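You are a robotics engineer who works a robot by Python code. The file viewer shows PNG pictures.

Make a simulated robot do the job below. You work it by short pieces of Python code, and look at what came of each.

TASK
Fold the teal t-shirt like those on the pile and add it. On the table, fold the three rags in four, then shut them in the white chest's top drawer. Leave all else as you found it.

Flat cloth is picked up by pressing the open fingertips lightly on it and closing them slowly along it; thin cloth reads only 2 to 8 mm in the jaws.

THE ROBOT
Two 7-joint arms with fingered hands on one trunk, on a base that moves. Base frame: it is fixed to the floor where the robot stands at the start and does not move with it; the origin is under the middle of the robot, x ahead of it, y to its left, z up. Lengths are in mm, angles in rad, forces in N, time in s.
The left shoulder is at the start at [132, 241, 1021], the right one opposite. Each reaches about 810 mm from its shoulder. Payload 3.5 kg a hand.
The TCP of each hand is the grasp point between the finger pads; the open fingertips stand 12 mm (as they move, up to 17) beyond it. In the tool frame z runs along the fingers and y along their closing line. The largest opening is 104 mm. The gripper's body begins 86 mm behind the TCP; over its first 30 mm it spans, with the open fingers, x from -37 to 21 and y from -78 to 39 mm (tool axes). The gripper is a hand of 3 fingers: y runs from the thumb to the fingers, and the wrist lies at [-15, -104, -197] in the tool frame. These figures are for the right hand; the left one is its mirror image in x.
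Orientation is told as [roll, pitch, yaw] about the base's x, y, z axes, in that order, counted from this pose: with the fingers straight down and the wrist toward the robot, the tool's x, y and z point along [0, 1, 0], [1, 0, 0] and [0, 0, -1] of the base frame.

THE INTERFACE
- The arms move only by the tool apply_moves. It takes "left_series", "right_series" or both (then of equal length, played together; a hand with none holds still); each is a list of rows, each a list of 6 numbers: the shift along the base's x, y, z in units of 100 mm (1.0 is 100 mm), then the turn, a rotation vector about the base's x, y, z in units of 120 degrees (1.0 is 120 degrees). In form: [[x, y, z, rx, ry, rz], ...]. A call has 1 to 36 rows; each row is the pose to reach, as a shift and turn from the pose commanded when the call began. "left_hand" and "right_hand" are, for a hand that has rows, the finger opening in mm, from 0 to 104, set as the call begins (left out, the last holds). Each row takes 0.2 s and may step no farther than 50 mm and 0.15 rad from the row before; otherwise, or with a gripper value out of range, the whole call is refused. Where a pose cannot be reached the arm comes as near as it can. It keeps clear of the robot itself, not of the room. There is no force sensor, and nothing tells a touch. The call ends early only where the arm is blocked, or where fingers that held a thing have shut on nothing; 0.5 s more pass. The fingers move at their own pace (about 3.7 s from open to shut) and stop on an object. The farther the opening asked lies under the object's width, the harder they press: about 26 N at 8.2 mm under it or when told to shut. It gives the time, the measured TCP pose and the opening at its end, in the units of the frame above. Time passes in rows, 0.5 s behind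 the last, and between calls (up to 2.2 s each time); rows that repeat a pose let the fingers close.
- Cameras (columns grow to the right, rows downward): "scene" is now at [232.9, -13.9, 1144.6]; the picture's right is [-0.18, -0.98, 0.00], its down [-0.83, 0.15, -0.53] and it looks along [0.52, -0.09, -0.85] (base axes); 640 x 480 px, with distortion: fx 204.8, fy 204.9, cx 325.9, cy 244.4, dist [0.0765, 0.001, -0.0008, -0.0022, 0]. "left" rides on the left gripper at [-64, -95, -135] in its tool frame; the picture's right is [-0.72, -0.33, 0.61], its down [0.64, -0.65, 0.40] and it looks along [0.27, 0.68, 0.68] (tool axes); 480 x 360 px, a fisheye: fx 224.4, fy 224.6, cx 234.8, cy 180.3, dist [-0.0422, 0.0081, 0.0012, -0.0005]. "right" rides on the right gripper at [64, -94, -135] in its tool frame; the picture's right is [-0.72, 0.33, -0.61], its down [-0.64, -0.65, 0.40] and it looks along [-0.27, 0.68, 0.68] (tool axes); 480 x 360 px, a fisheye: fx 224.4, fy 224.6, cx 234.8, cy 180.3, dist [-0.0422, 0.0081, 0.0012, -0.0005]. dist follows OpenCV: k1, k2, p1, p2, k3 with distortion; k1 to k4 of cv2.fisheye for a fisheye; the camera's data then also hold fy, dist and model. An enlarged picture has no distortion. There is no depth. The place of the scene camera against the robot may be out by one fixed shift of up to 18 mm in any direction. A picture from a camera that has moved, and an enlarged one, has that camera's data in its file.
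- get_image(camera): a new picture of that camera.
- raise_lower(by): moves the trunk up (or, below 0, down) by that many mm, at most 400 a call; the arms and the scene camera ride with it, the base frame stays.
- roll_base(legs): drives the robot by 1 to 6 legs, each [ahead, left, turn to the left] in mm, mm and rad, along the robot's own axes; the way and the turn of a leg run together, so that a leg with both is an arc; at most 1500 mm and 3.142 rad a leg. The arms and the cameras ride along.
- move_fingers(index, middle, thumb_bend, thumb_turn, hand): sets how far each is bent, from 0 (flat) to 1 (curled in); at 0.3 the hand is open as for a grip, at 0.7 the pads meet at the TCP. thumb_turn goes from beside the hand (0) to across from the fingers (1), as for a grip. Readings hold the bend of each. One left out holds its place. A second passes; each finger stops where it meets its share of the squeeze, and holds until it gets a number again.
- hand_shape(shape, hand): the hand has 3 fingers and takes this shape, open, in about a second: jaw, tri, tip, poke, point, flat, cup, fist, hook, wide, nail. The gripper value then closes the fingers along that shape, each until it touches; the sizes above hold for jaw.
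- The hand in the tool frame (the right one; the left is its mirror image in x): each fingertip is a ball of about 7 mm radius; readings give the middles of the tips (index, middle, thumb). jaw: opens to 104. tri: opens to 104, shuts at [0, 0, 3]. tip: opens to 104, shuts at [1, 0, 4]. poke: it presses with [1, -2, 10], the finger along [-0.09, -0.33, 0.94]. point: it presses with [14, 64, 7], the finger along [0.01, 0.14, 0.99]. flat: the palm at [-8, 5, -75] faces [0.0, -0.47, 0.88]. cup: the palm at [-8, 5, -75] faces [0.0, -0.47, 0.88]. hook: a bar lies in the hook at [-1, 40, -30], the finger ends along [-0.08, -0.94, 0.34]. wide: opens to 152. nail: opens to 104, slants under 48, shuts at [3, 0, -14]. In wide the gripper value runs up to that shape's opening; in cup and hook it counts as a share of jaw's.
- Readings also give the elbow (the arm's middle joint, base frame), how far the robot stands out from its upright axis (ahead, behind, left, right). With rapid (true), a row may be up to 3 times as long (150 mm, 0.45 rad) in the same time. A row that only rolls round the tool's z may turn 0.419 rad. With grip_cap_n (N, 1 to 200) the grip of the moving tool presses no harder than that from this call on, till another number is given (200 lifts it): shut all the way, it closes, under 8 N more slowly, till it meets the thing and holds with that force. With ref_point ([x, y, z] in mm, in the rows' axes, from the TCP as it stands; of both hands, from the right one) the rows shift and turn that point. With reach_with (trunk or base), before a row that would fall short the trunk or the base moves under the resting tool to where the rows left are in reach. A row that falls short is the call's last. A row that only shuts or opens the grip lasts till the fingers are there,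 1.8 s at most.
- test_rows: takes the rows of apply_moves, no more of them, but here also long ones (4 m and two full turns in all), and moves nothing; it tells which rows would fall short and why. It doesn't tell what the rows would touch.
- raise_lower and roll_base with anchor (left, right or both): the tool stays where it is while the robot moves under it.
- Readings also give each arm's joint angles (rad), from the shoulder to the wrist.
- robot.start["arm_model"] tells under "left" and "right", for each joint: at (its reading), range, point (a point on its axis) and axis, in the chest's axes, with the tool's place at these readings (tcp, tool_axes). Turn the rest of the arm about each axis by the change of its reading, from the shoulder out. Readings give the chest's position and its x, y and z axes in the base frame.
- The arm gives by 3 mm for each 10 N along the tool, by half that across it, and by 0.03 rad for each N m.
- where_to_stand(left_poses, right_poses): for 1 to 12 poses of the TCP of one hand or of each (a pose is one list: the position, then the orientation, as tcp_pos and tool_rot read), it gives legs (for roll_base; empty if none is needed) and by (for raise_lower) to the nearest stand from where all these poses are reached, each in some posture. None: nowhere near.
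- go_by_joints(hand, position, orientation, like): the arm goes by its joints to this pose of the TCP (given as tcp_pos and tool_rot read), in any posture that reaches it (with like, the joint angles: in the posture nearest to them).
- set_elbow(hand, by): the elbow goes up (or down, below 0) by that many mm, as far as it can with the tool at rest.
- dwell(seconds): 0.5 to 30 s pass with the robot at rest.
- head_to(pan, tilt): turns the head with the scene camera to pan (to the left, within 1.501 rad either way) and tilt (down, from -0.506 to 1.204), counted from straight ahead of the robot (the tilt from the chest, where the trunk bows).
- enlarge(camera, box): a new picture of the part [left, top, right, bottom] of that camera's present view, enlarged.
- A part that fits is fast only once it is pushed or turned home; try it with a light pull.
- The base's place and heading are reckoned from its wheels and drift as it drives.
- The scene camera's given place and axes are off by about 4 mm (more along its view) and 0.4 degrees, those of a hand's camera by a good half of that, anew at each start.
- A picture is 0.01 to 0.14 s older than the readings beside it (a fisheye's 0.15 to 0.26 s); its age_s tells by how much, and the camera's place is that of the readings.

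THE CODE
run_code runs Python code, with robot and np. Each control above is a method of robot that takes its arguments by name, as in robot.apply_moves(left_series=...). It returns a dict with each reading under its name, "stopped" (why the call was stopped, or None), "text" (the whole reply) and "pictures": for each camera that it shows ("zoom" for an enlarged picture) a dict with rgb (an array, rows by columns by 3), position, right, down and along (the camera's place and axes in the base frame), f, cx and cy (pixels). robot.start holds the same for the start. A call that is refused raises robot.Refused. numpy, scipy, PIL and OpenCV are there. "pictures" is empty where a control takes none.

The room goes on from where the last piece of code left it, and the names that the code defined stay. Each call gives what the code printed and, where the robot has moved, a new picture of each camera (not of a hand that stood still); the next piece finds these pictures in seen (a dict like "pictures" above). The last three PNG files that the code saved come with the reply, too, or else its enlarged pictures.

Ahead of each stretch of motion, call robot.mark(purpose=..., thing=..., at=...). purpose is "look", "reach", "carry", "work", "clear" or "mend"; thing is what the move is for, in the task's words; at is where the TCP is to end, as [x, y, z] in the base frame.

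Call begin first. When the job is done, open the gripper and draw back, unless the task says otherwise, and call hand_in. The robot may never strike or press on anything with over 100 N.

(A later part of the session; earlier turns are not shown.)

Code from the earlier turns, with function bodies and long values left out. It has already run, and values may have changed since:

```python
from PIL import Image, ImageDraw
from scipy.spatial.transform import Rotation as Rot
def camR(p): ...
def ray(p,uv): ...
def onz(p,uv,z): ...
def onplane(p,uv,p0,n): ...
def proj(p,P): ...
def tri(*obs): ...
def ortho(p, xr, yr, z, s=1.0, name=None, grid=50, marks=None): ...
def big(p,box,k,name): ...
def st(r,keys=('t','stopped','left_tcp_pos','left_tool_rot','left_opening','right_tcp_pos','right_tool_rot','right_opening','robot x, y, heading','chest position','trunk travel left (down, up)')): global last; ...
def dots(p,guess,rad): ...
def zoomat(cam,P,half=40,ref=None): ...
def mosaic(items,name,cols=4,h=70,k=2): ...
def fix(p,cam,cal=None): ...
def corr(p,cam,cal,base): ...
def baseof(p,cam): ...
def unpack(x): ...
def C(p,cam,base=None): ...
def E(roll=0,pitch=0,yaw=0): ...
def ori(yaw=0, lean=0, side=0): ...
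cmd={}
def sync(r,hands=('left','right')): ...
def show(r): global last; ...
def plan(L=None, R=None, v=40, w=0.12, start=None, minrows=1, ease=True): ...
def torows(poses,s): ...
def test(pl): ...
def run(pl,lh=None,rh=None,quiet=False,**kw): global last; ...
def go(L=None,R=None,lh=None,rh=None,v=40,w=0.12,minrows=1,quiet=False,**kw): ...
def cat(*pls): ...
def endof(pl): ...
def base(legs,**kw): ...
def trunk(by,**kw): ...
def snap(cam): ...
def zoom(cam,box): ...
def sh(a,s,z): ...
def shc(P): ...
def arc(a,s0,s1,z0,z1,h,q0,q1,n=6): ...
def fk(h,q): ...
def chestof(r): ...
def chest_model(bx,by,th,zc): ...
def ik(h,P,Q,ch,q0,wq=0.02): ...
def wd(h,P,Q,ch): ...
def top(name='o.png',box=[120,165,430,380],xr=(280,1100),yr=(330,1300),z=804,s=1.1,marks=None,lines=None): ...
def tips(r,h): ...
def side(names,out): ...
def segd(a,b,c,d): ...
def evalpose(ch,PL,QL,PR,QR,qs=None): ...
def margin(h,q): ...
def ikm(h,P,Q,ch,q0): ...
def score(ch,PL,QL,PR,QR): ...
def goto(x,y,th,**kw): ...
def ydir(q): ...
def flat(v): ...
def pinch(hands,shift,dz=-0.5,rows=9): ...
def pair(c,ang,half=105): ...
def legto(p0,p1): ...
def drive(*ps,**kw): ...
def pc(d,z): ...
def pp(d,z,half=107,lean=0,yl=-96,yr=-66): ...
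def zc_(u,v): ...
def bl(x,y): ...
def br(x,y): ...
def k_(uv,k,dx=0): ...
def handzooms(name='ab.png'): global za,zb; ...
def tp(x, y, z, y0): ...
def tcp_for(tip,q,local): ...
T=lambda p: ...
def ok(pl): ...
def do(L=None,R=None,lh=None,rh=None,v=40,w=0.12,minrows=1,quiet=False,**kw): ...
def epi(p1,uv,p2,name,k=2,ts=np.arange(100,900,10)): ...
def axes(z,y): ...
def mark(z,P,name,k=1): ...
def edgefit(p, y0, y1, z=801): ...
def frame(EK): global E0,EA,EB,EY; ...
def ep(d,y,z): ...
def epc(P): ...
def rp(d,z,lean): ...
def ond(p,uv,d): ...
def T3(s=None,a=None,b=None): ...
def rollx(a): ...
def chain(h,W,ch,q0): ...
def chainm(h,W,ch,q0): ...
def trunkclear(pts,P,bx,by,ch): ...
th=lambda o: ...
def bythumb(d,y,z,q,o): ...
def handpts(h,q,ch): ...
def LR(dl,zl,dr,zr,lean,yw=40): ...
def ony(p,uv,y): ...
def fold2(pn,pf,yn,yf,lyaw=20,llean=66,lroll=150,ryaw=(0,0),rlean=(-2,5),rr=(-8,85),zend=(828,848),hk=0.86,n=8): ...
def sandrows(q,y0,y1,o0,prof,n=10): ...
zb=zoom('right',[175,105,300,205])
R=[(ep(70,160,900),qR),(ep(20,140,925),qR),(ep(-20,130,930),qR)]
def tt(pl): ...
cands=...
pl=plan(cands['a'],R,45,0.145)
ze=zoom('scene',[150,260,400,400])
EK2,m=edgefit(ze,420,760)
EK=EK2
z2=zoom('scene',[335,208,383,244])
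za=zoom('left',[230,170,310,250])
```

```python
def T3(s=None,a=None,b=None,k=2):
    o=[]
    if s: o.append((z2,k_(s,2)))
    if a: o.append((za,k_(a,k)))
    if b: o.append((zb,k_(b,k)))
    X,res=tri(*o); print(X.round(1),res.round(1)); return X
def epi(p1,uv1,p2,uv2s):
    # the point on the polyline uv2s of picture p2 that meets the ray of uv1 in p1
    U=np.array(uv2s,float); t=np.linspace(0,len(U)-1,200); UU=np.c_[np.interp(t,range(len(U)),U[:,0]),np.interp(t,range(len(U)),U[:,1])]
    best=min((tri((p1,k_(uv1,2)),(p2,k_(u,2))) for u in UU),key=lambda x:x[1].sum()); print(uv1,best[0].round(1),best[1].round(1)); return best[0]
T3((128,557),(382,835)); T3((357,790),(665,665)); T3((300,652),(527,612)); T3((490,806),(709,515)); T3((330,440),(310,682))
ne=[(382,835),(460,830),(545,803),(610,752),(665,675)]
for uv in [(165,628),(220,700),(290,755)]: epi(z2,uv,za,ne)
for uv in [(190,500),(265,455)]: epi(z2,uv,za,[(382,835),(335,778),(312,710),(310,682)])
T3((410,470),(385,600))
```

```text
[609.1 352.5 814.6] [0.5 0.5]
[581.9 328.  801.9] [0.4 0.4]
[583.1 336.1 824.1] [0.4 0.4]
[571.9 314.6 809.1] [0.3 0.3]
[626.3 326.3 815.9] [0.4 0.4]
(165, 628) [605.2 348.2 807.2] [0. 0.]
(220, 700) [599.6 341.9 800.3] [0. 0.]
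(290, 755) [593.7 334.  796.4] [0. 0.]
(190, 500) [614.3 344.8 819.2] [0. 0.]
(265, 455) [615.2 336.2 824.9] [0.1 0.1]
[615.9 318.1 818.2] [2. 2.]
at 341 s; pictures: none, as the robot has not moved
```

```python
q=ori(-88,30,15)
def bythumbP(P,q,o): return (tcp_for(P,q,th(o)),q)
L=[bythumbP([603,372,850],q,24),bythumbP([609,364,808.6],q,24)]
print(wd('left',*L[-1],chestof(last)))
robot.mark(purpose='reach',thing='orange rag',at=[float(x) for x in L[-1][0]])
r=do(L=L,lh=24,v=[28,12],w=0.12)
print(tips(r,'left'))
z2=zoom('scene',[330,208,378,244]); Image.fromarray(z2['rgb']).resize((1280,960),Image.BICUBIC).save('z2.png')
za=zoom('left',[205,165,305,265]); Image.fromarray(za['rgb']).resize((960,960),Image.BICUBIC).save('a.png')
```

```text
558.347571773948
t 343.2 stopped None base [-39.5, 433.7, -0.059] chest [26.1, 427.9, 1140.3] out [680.0, 240.0, 300.0, 600.0]
  left: [608.1, 347.8, 822.4] rot [ 15.3 -30.  -88.3] open 25.9 err [-0.7 -0.3  1.3] elbow [308.0, 640.0, 962.0] q [1.06, 0.01, -0.56, 0.78, 1.52, -0.94, -1.52]
  right: [383.4, 125.2, 929.5] rot [75.2 -1.4 -8.6] open 37.4 err [-0.3  0.2  0.6] elbow [28.0, -116.0, 1120.0] q [1.76, 1.6, -2.2, 1.98, -2.64, -0.5, -1.1]
[[604.3 328.9 827.6]
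 [620.3 331.9 831.2]
 [607.8 363.8 809.3]]
at 343 s; pictures: scene, left, z2.png, a.png
```

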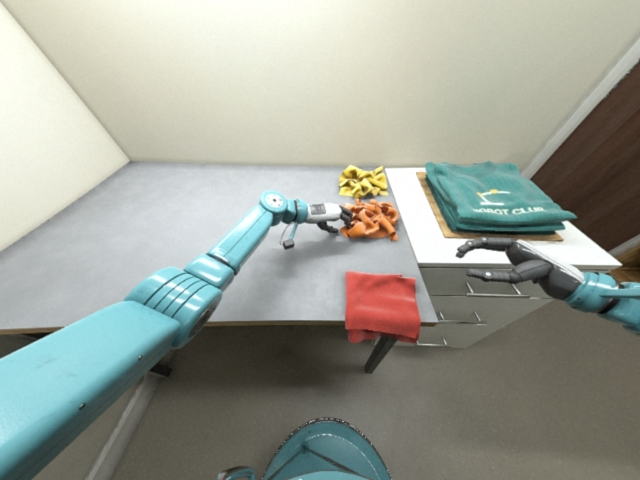

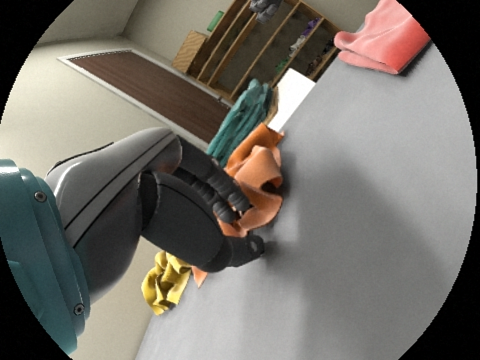

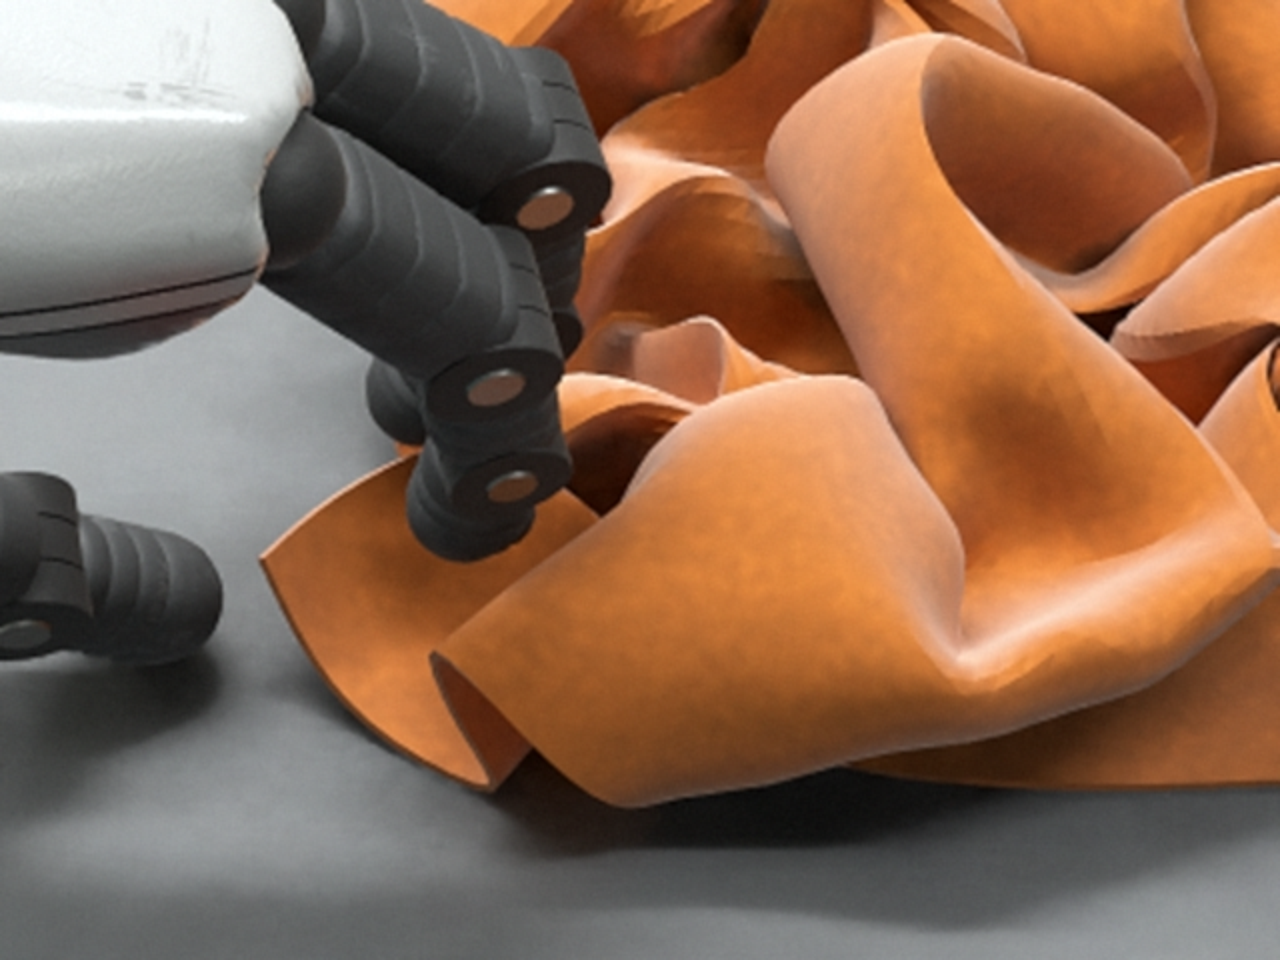

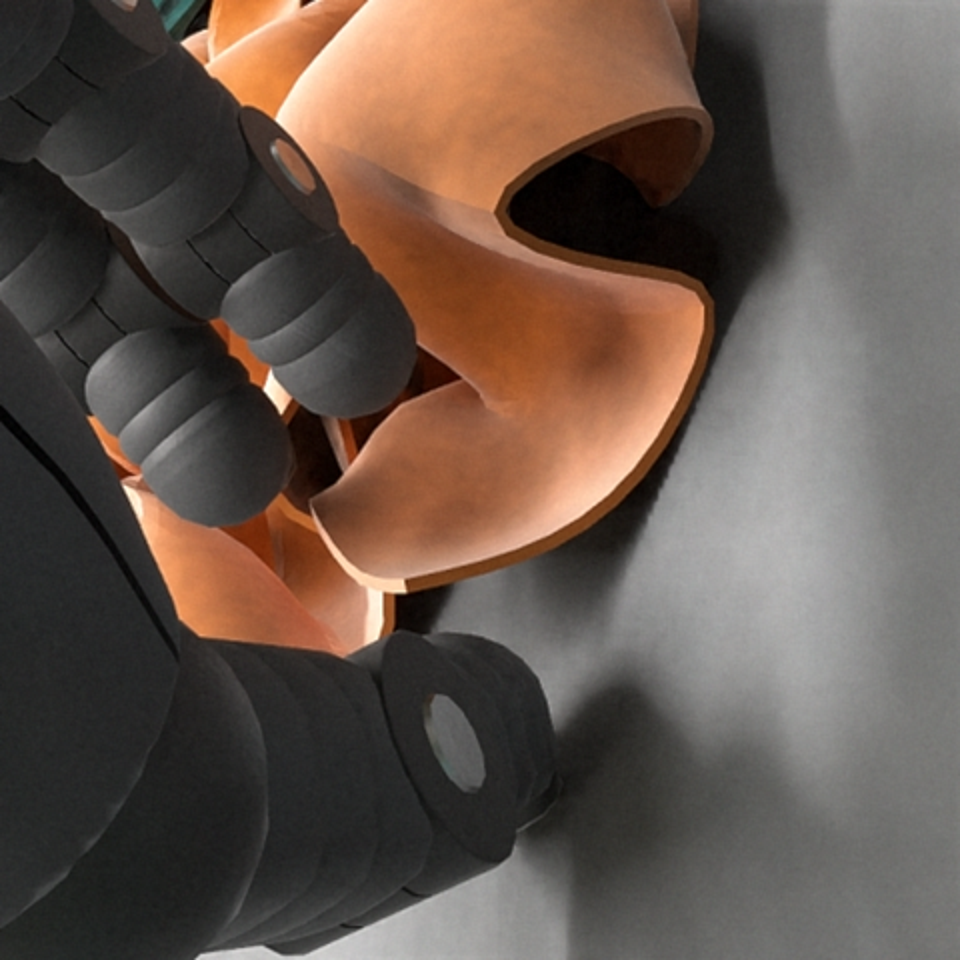

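```python
rows=[]
for t in np.arange(1,7)*0.2:
    o=max(0,24-28*t); rows.append(bythumbP([609,np.interp(t,[0,.4,.8,1.2],[364,350,342,341]),np.interp(t,[0,.5,1.2],[808.8,809.2,810.5])],q,o))
pl={'left':rows}; ok(pl); r=run(pl,lh=0)
print(tips(r,'left'),r['left_fingertips'])
z2=zoom('scene',[330,208,378,244]); Image.fromarray(z2['rgb']).resize((1280,960),Image.BICUBIC).save('z2.png')
za=zoom('left',[205,165,305,265]); Image.fromarray(za['rgb']).resize((960,960),Image.BICUBIC).save('a.png')
```

```text
t 344.9 stopped None base [-39.5, 433.6, -0.059] chest [26.1, 427.9, 1140.2] out [680.0, 240.0, 300.0, 600.0]
  left: [608.5, 336.2, 818.3] rot [ 15.2 -30.  -88.2] open 0.0 err [0.1 0.7 1.3] elbow [309.0, 630.0, 967.0] q [1.08, -0.02, -0.55, 0.73, 1.52, -0.92, -1.54]
  right: [383.4, 125.1, 929.4] rot [75.2 -1.4 -8.6] open 37.4 err [-0.3  0.1  0.5] elbow [28.0, -116.0, 1120.0] q [1.76, 1.6, -2.2, 1.98, -2.64, -0.5, -1.1]
[[603.7 331.2 815.3]
 [620.1 333.9 817.6]
 [609.1 341.7 810. ]] [[-6.1, 2.7, 3.6], [10.6, 1.9, 4.9], [-0.4, -8.9, 4.5]]
at 345 s; pictures: scene, left, z2.png, a.png
```

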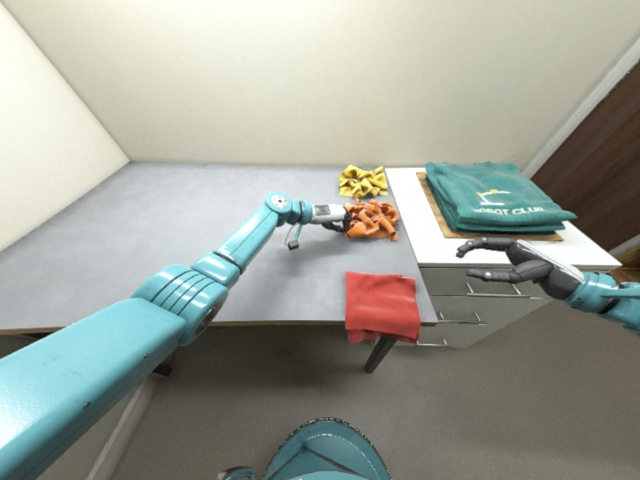

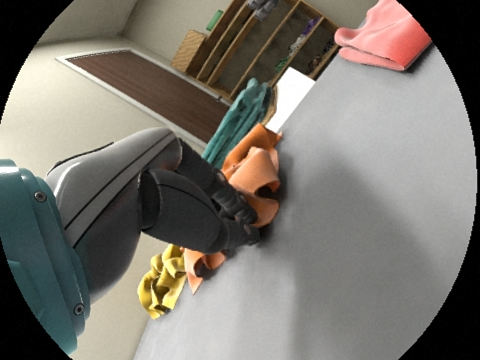

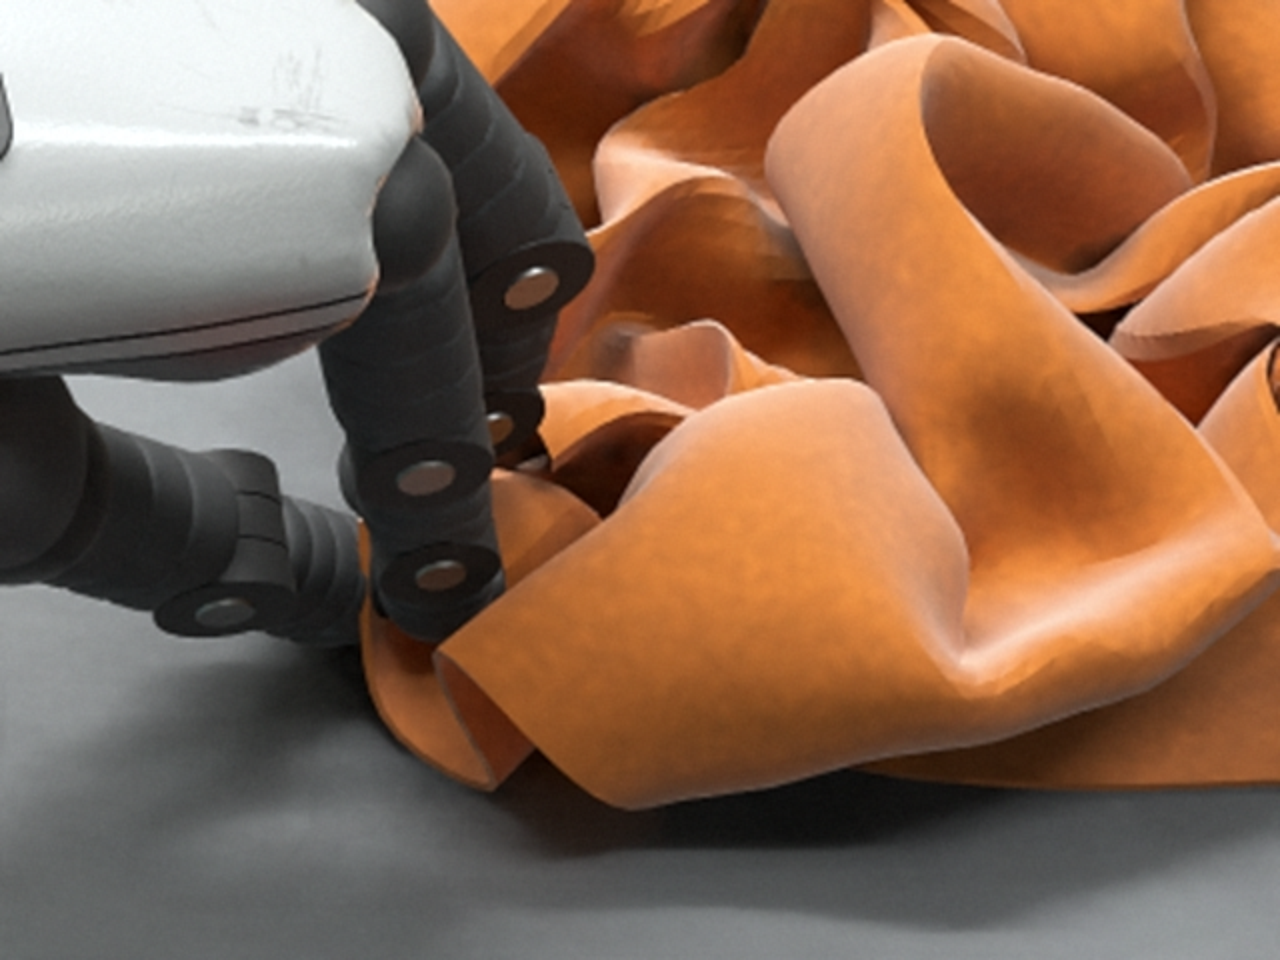

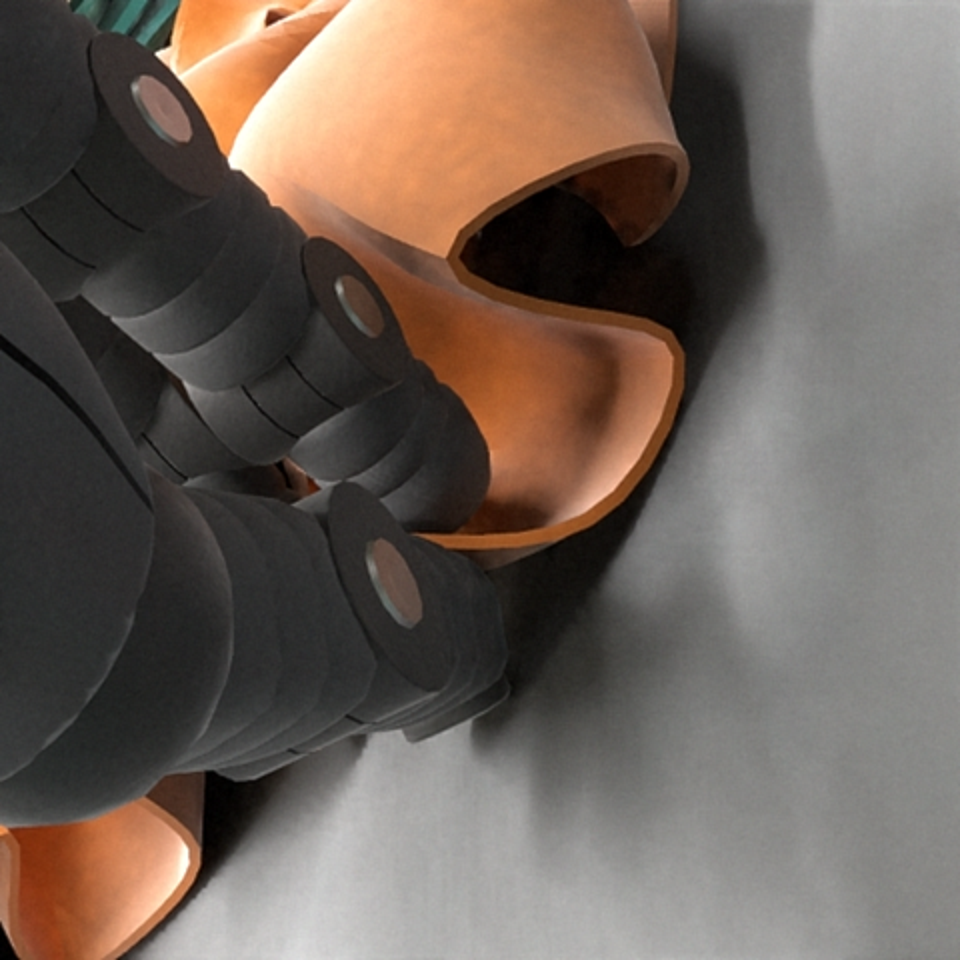

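```python
L=[([602,375,900],ori(-78,28,8)),([560,450,1090],ori(-48,30,0)),([480,490,1240],ori(-22,34)),([450,495,1295],ori(-15,35))]
robot.mark(purpose='carry',thing='orange rag',at=[450.,495.,1295.])
r=do(L=L,v=[28,40,36,18],w=0.12)
z1=zoom('scene',[200,60,420,300]); Image.fromarray(z1['rgb']).resize((1280,960),Image.BICUBIC).save('z1.png')
```

```text
t 348.9 stopped None base [-39.5, 433.6, -0.059] chest [26.0, 427.8, 1141.0] out [510.0, 240.0, 420.0, 600.0]
  left: [449.7, 495.3, 1295.4] rot [  0.3 -34.8 -15.4] open 0.0 err [-0.3  0.3  0.4] elbow [338.0, 760.0, 1216.0] q [1.96, 0.44, -0.74, 2.07, 0.88, -1.92, 0.98]
  right: [383.6, 125.2, 929.7] rot [75.2 -1.5 -8.6] open 37.4 err [-0.1  0.2  0.8] elbow [28.0, -116.0, 1120.0] q [1.76, 1.59, -2.21, 1.97, -2.63, -0.5, -1.1]
at 349 s; pictures: scene, left, z1.png
```

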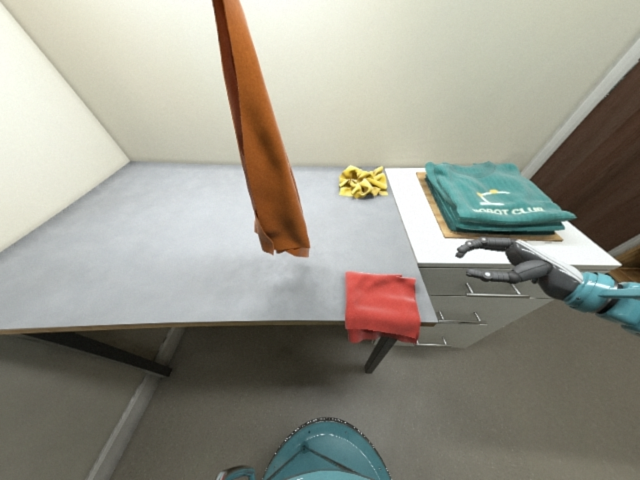

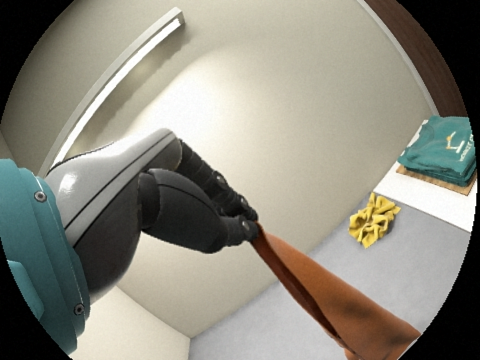

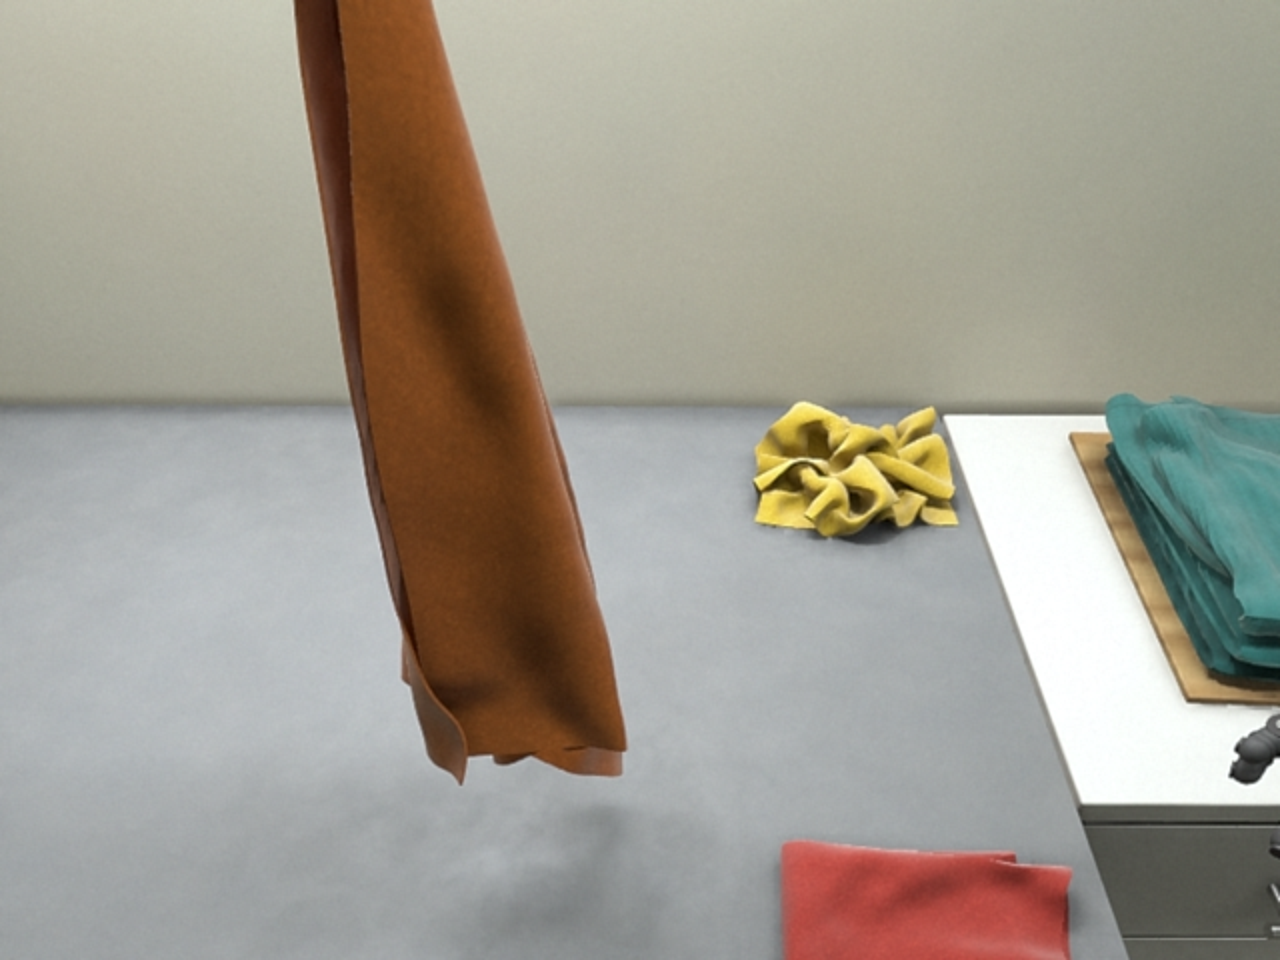

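```python
z2=zoom('scene',[235,195,335,270]); Image.fromarray(z2['rgb']).resize((1280,960),Image.BICUBIC).save('z2.png')
za=zoom('left',[300,250,420,360]); Image.fromarray(za['rgb']).resize((960,960),Image.BICUBIC).save('a.png')
b=C(snap('right'),'right'); Image.fromarray(b['rgb']).resize((960,720),Image.BICUBIC).save('b.png')
```

```text
at 352 s; pictures: z2.png, a.png, b.png
```

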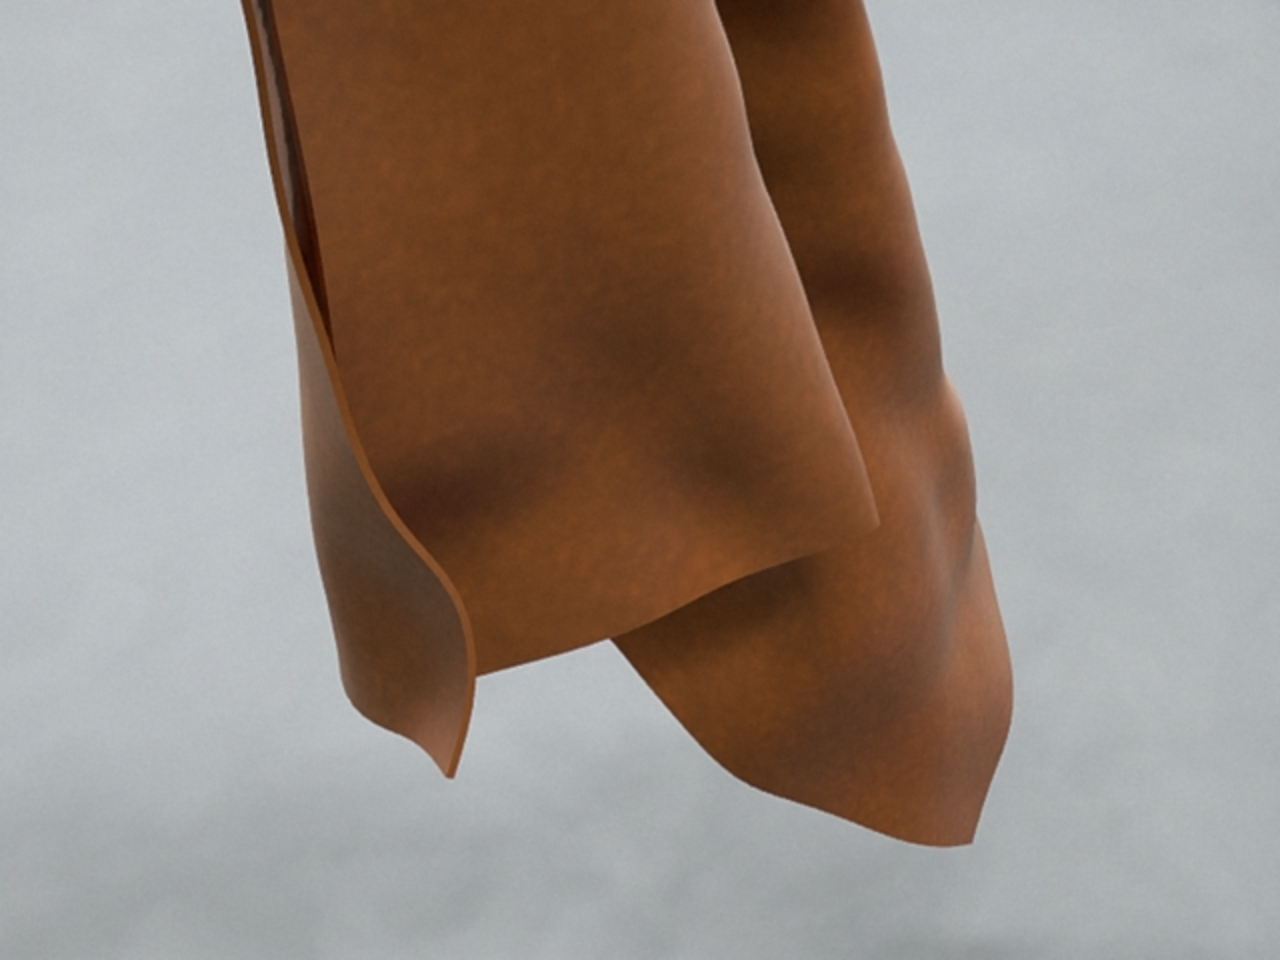

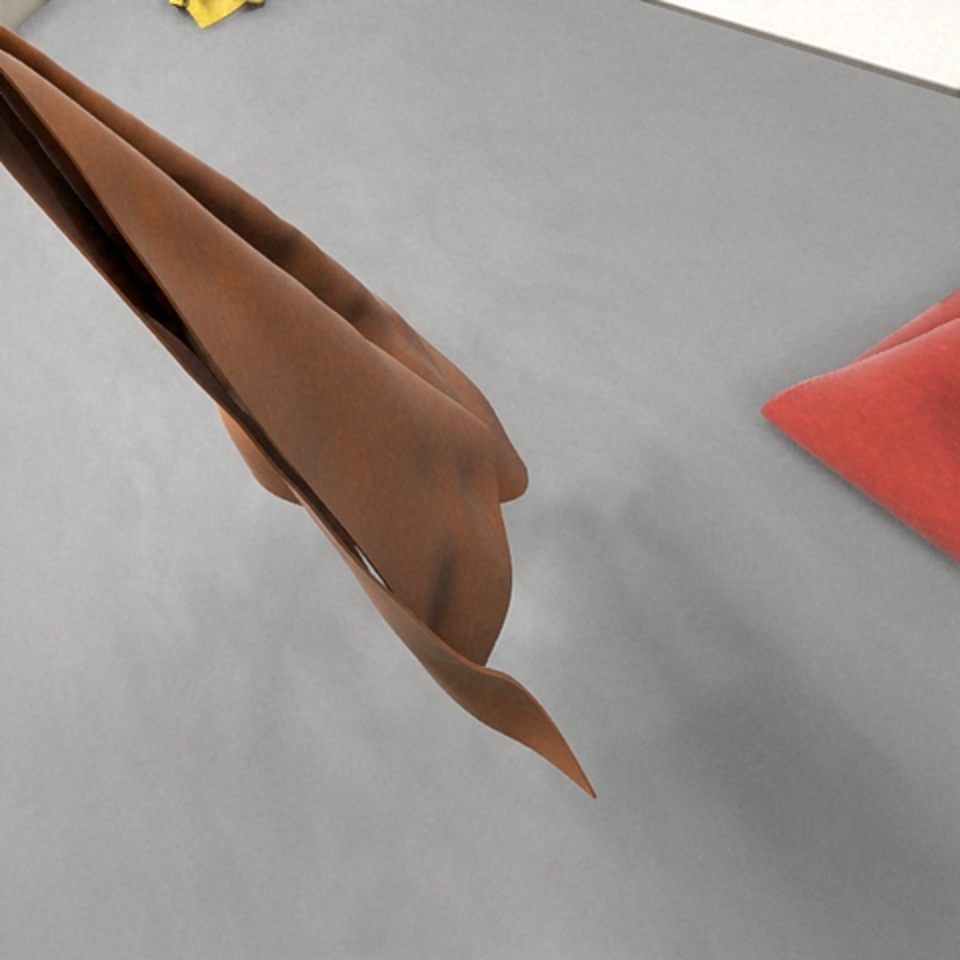

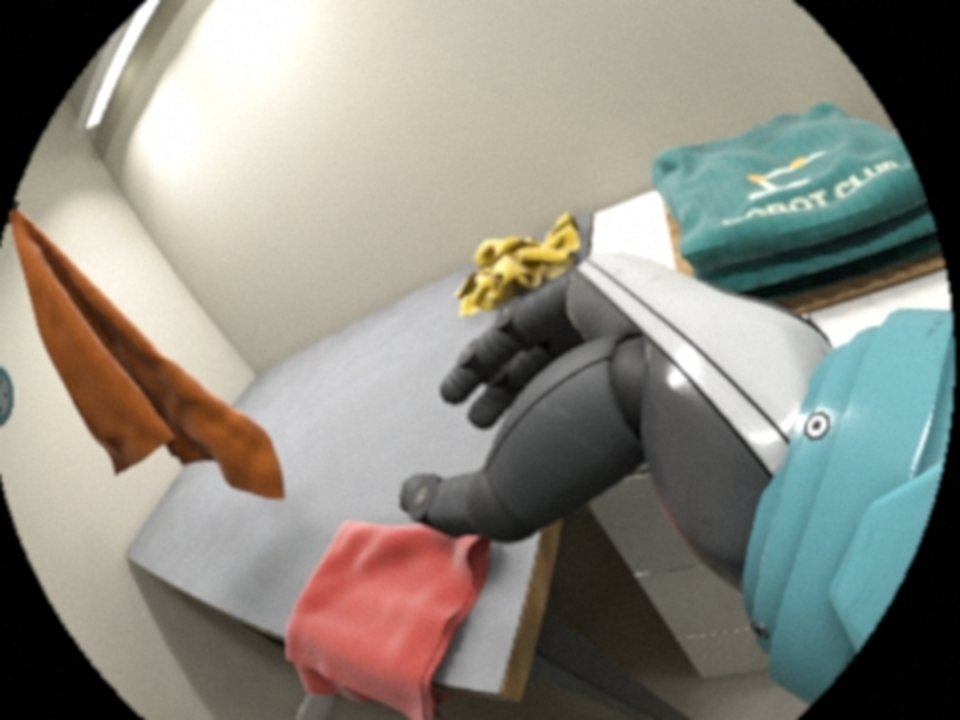

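```python
zb=zoom('right',[35,170,145,270]); Image.fromarray(zb['rgb']).resize((960,960),Image.BICUBIC).save('b.png')
a2=zoom('left',[225,195,345,315]); Image.fromarray(a2['rgb']).resize((960,960),Image.BICUBIC).save('a2.png')
```

```text
at 353 s; pictures: b.png, a2.png
```

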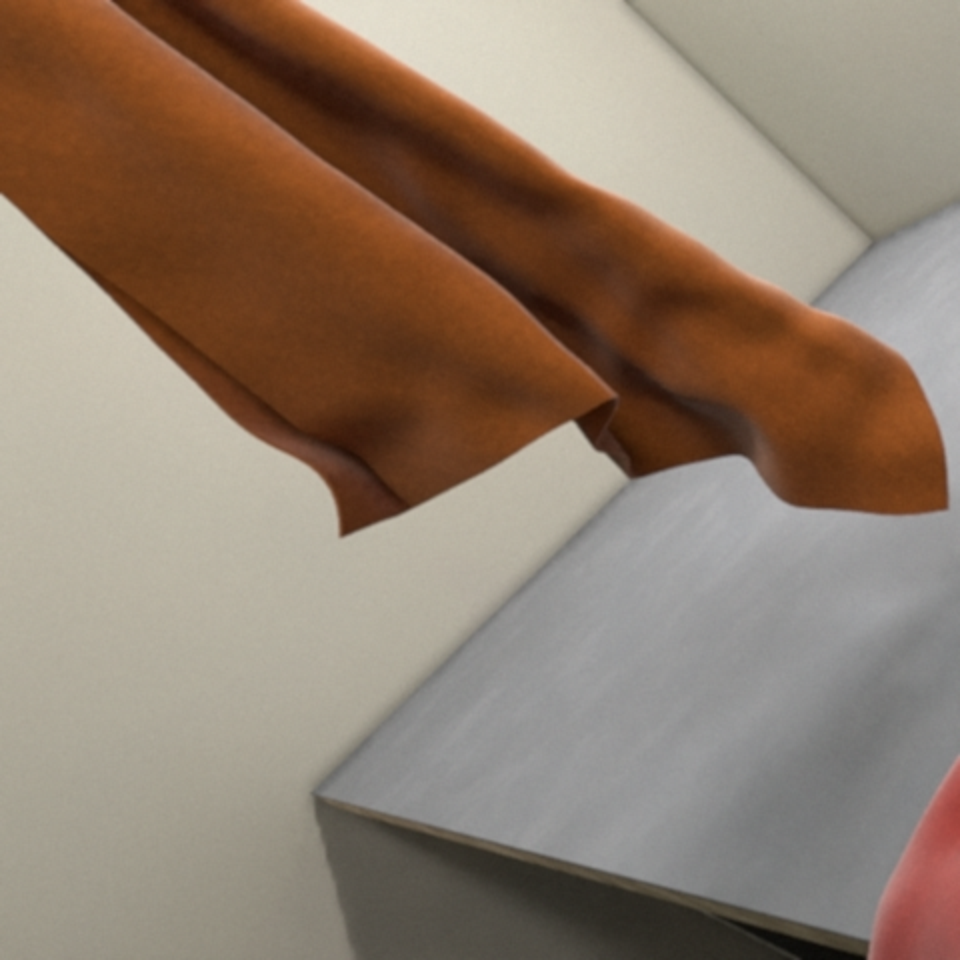

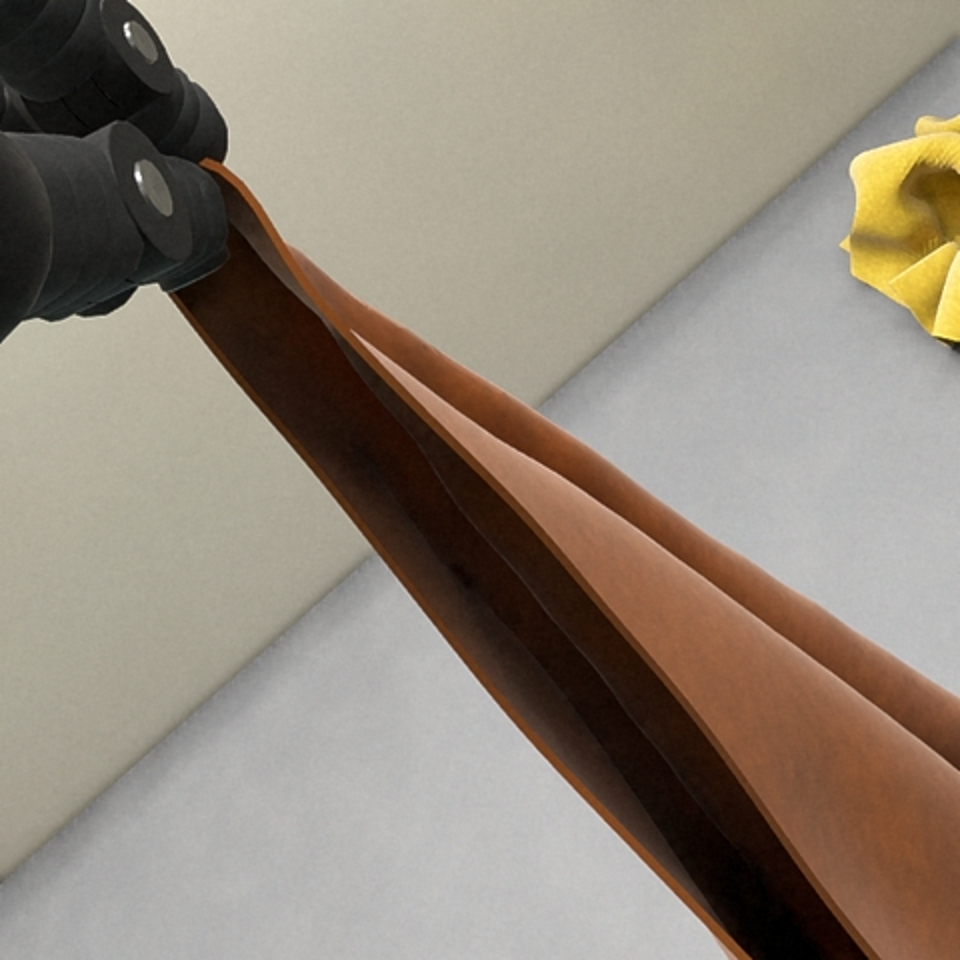

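```python
z2=zoom('scene',[235,195,335,270]); za=zoom('left',[300,250,420,360]); zb=zoom('right',[35,170,145,270])
Image.fromarray(z2['rgb']).resize((1280,960),Image.BICUBIC).save('z2.png');Image.fromarray(za['rgb']).resize((960,960),Image.BICUBIC).save('a.png');Image.fromarray(zb['rgb']).resize((960,960),Image.BICUBIC).save('b.png')
T3((452,778),(596,798),(341,537)); T3((878,523),None,(616,398)); T3((972,843),None,(948,508))
for uv in [(407,510),(460,481),(520,448)]: epi(zb,uv,z2,[(380,700),(478,675),(610,638),(740,580),(878,523)])
for uv in [(407,510),(360,462),(300,430),(200,345)]: epi(zb,uv,za,[(250,410),(330,505),(392,590),(440,650)])
for uv in [(330,487),(300,462),(230,415)]: epi(zb,uv,z2,[(285,240),(340,390),(385,500),(455,595),(472,660),(452,778)])
```

```text
[375.2 509.9 987.8] [4.  4.2 0.3]
[439.4 450.3 968.4] [0.1 0.1]
[481.9 441.9 831.8] [3.3 3.3]
(407, 510) [395.3 519.9 980.7] [1.3 1.3]
(460, 481) [405.6 501.8 977.3] [0. 0.]
(520, 448) [417.9 479.5 974.5] [0.1 0.1]
(407, 510) [400.6 525.9 980.7] [4.8 4.8]
(360, 462) [ 399.4  522.1 1002.8] [0. 0.]
(300, 430) [ 397.2  519.7 1023.2] [0. 0.]
(200, 345) [ 400.9  514.5 1062.5] [0. 0.]
(330, 487) [ 383.6  501.2 1003.1] [0. 0.]
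(300, 462) [ 385.1  501.3 1015.1] [0. 0.]
(230, 415) [ 387.4  507.7 1039.3] [0. 0.]
at 353 s; pictures: z2.png, a.png, b.png
```

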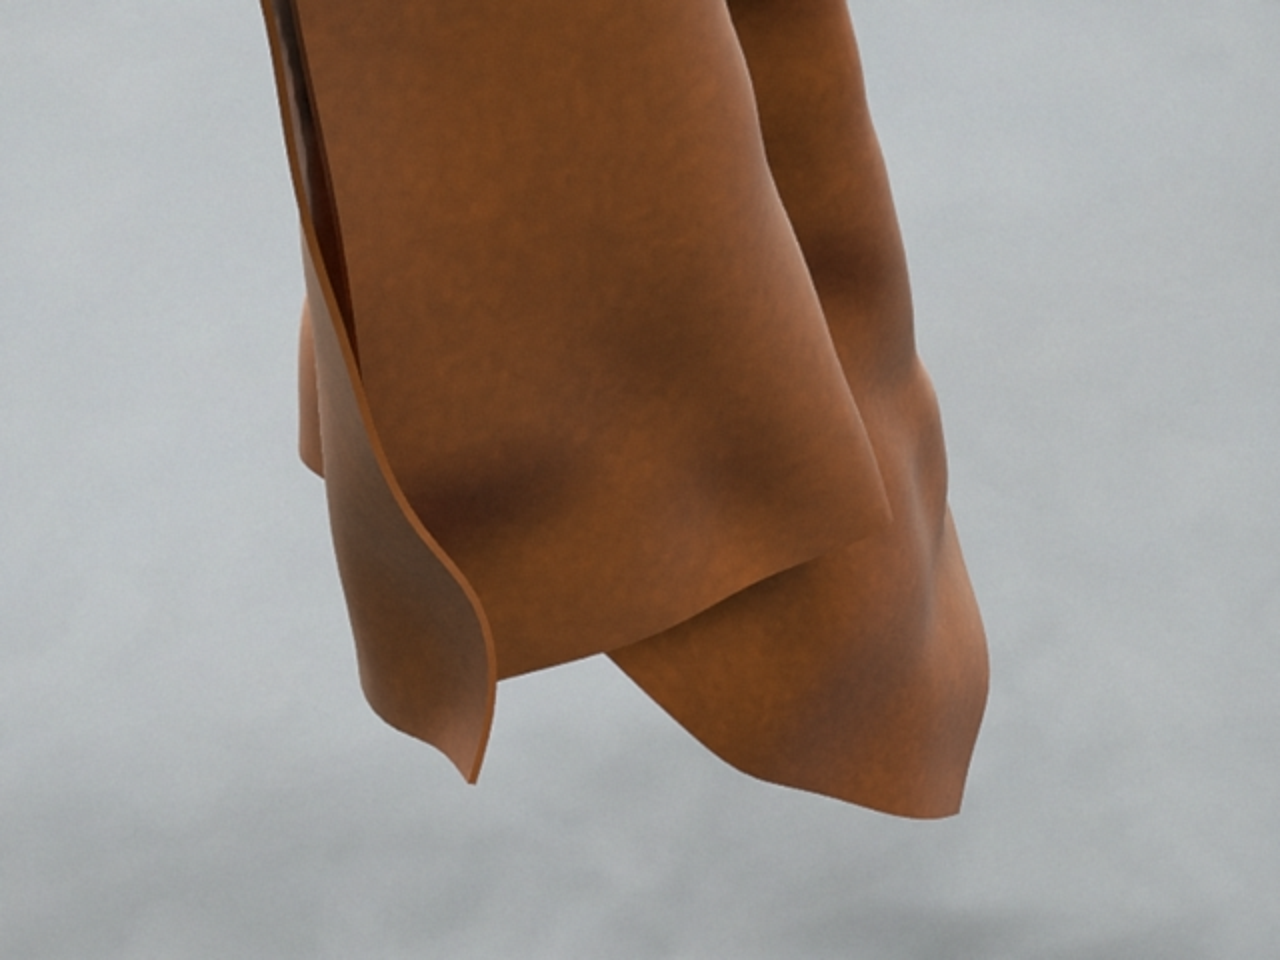

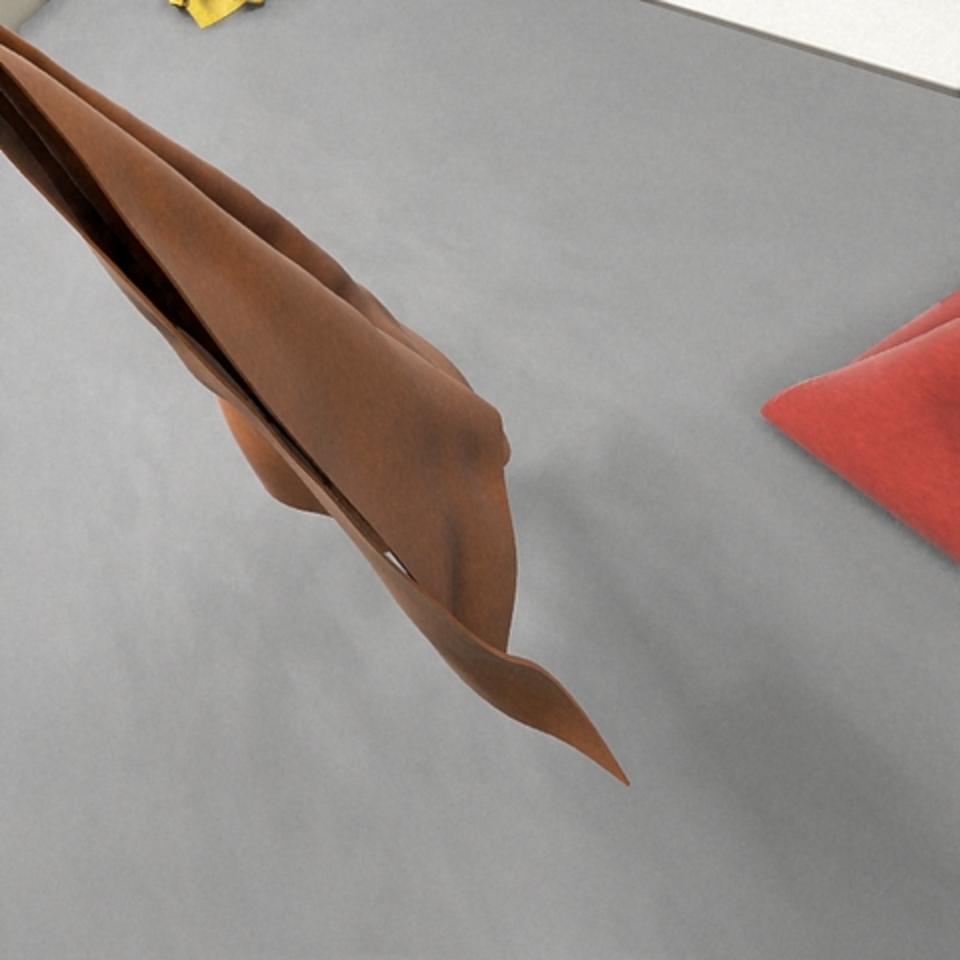

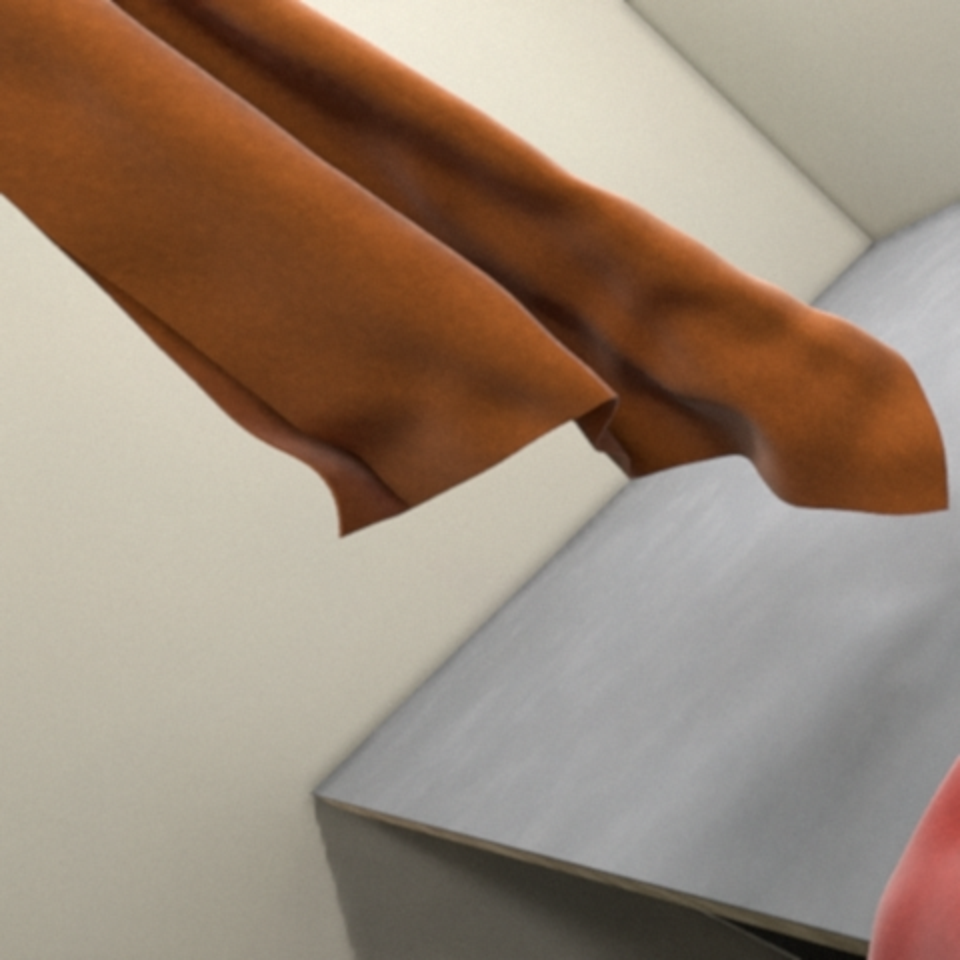

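```python
def oriL(yaw,tilt,lean=-28): return Rot.from_euler('y',-tilt,degrees=True)*ori(yaw,lean)
ch0=chestof(last); q0=np.array(last['left_joint angles'])
for yaw in (90,110,130):
  for tilt in (15,35):
    W=[([450,495,1295],oriL(-15+(yaw+15)*t,40,35-63*t) if t>0 else ori(-15,35)) for t in np.linspace(0.25,1,4)]
    a=chainm('left',W,ch0,q0)
    ch1=chest_model(-120,615,-0.066,1140)
    W2=[(ep(-80,720,1090),oriL(yaw,tilt)),(ep(100,720,960),oriL(yaw,tilt)),(ep(230,720,905),oriL(yaw,tilt+5)),(ep(120,720,935),oriL(yaw,tilt)),(ep(-5,720,824),oriL(yaw,tilt))]
    b=chainm('left',W2,ch1,a[-1][0])
    print(yaw,tilt,[round(float(o[1]),2) for o in a],a[-1][0].round(1),[round(float(o[1]),2) for o in b],b[-1][0].round(1),[round(wd('left',*w,ch1)) for w in W2])
```

```text
90 15 [0.16, 0.14, 0.15, 0.15] [ 2.8  0.4 -1.7  1.7  1.8 -1.7  2.8] [0.0, 0.17, 0.49, 0.2, 0.07] [ 1.1  0.6 -1.1  2.1  0.8 -1.9  2.9] [301, 422, 531, 440, 336]
90 35 [0.16, 0.14, 0.15, 0.15] [ 2.8  0.4 -1.7  1.7  1.8 -1.7  2.8] [-0.44, 0.11, 0.46, 0.15, 0.06] [ 0.6  0.5 -1.   2.3  0.1 -1.9  2.7] [233, 357, 474, 377, 295]
110 15 [0.13, 0.1, 0.11, -0.16] [ 3.   0.3 -2.   1.6  2.1 -1.6  3. ] [-0.33, 0.0, 0.17, 0.0, -0.6] [ 2.3  0.3 -2.6  1.9  2.  -0.8  3. ] [303, 425, 533, 443, 339]
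110 35 [0.13, 0.1, 0.11, -0.16] [ 3.   0.3 -2.   1.6  2.1 -1.6  3. ] [-0.81, -0.57, -0.36, -0.56, -1.16] [ 2.3  0.4 -2.6  1.9  1.8 -0.7  3. ] [237, 360, 476, 380, 297]
130 15 [0.11, 0.07, 0.04, -0.57] [ 3.   0.2 -2.1  1.3  2.3 -1.6  3. ] [-0.67, -0.31, -0.03, -0.29, -0.84] [ 2.2  0.3 -2.6  1.8  2.2 -0.8  3. ] [308, 428, 536, 446, 342]
130 35 [0.11, 0.07, 0.04, -0.57] [ 3.   0.2 -2.1  1.3  2.3 -1.6  3. ] [-1.16, -0.81, -0.55, -0.79, -1.34] [ 2.2  0.5 -2.6  1.9  2.  -0.6  3. ] [241, 363, 479, 383, 300]
at 353 s; pictures: none, as the robot has not moved
```

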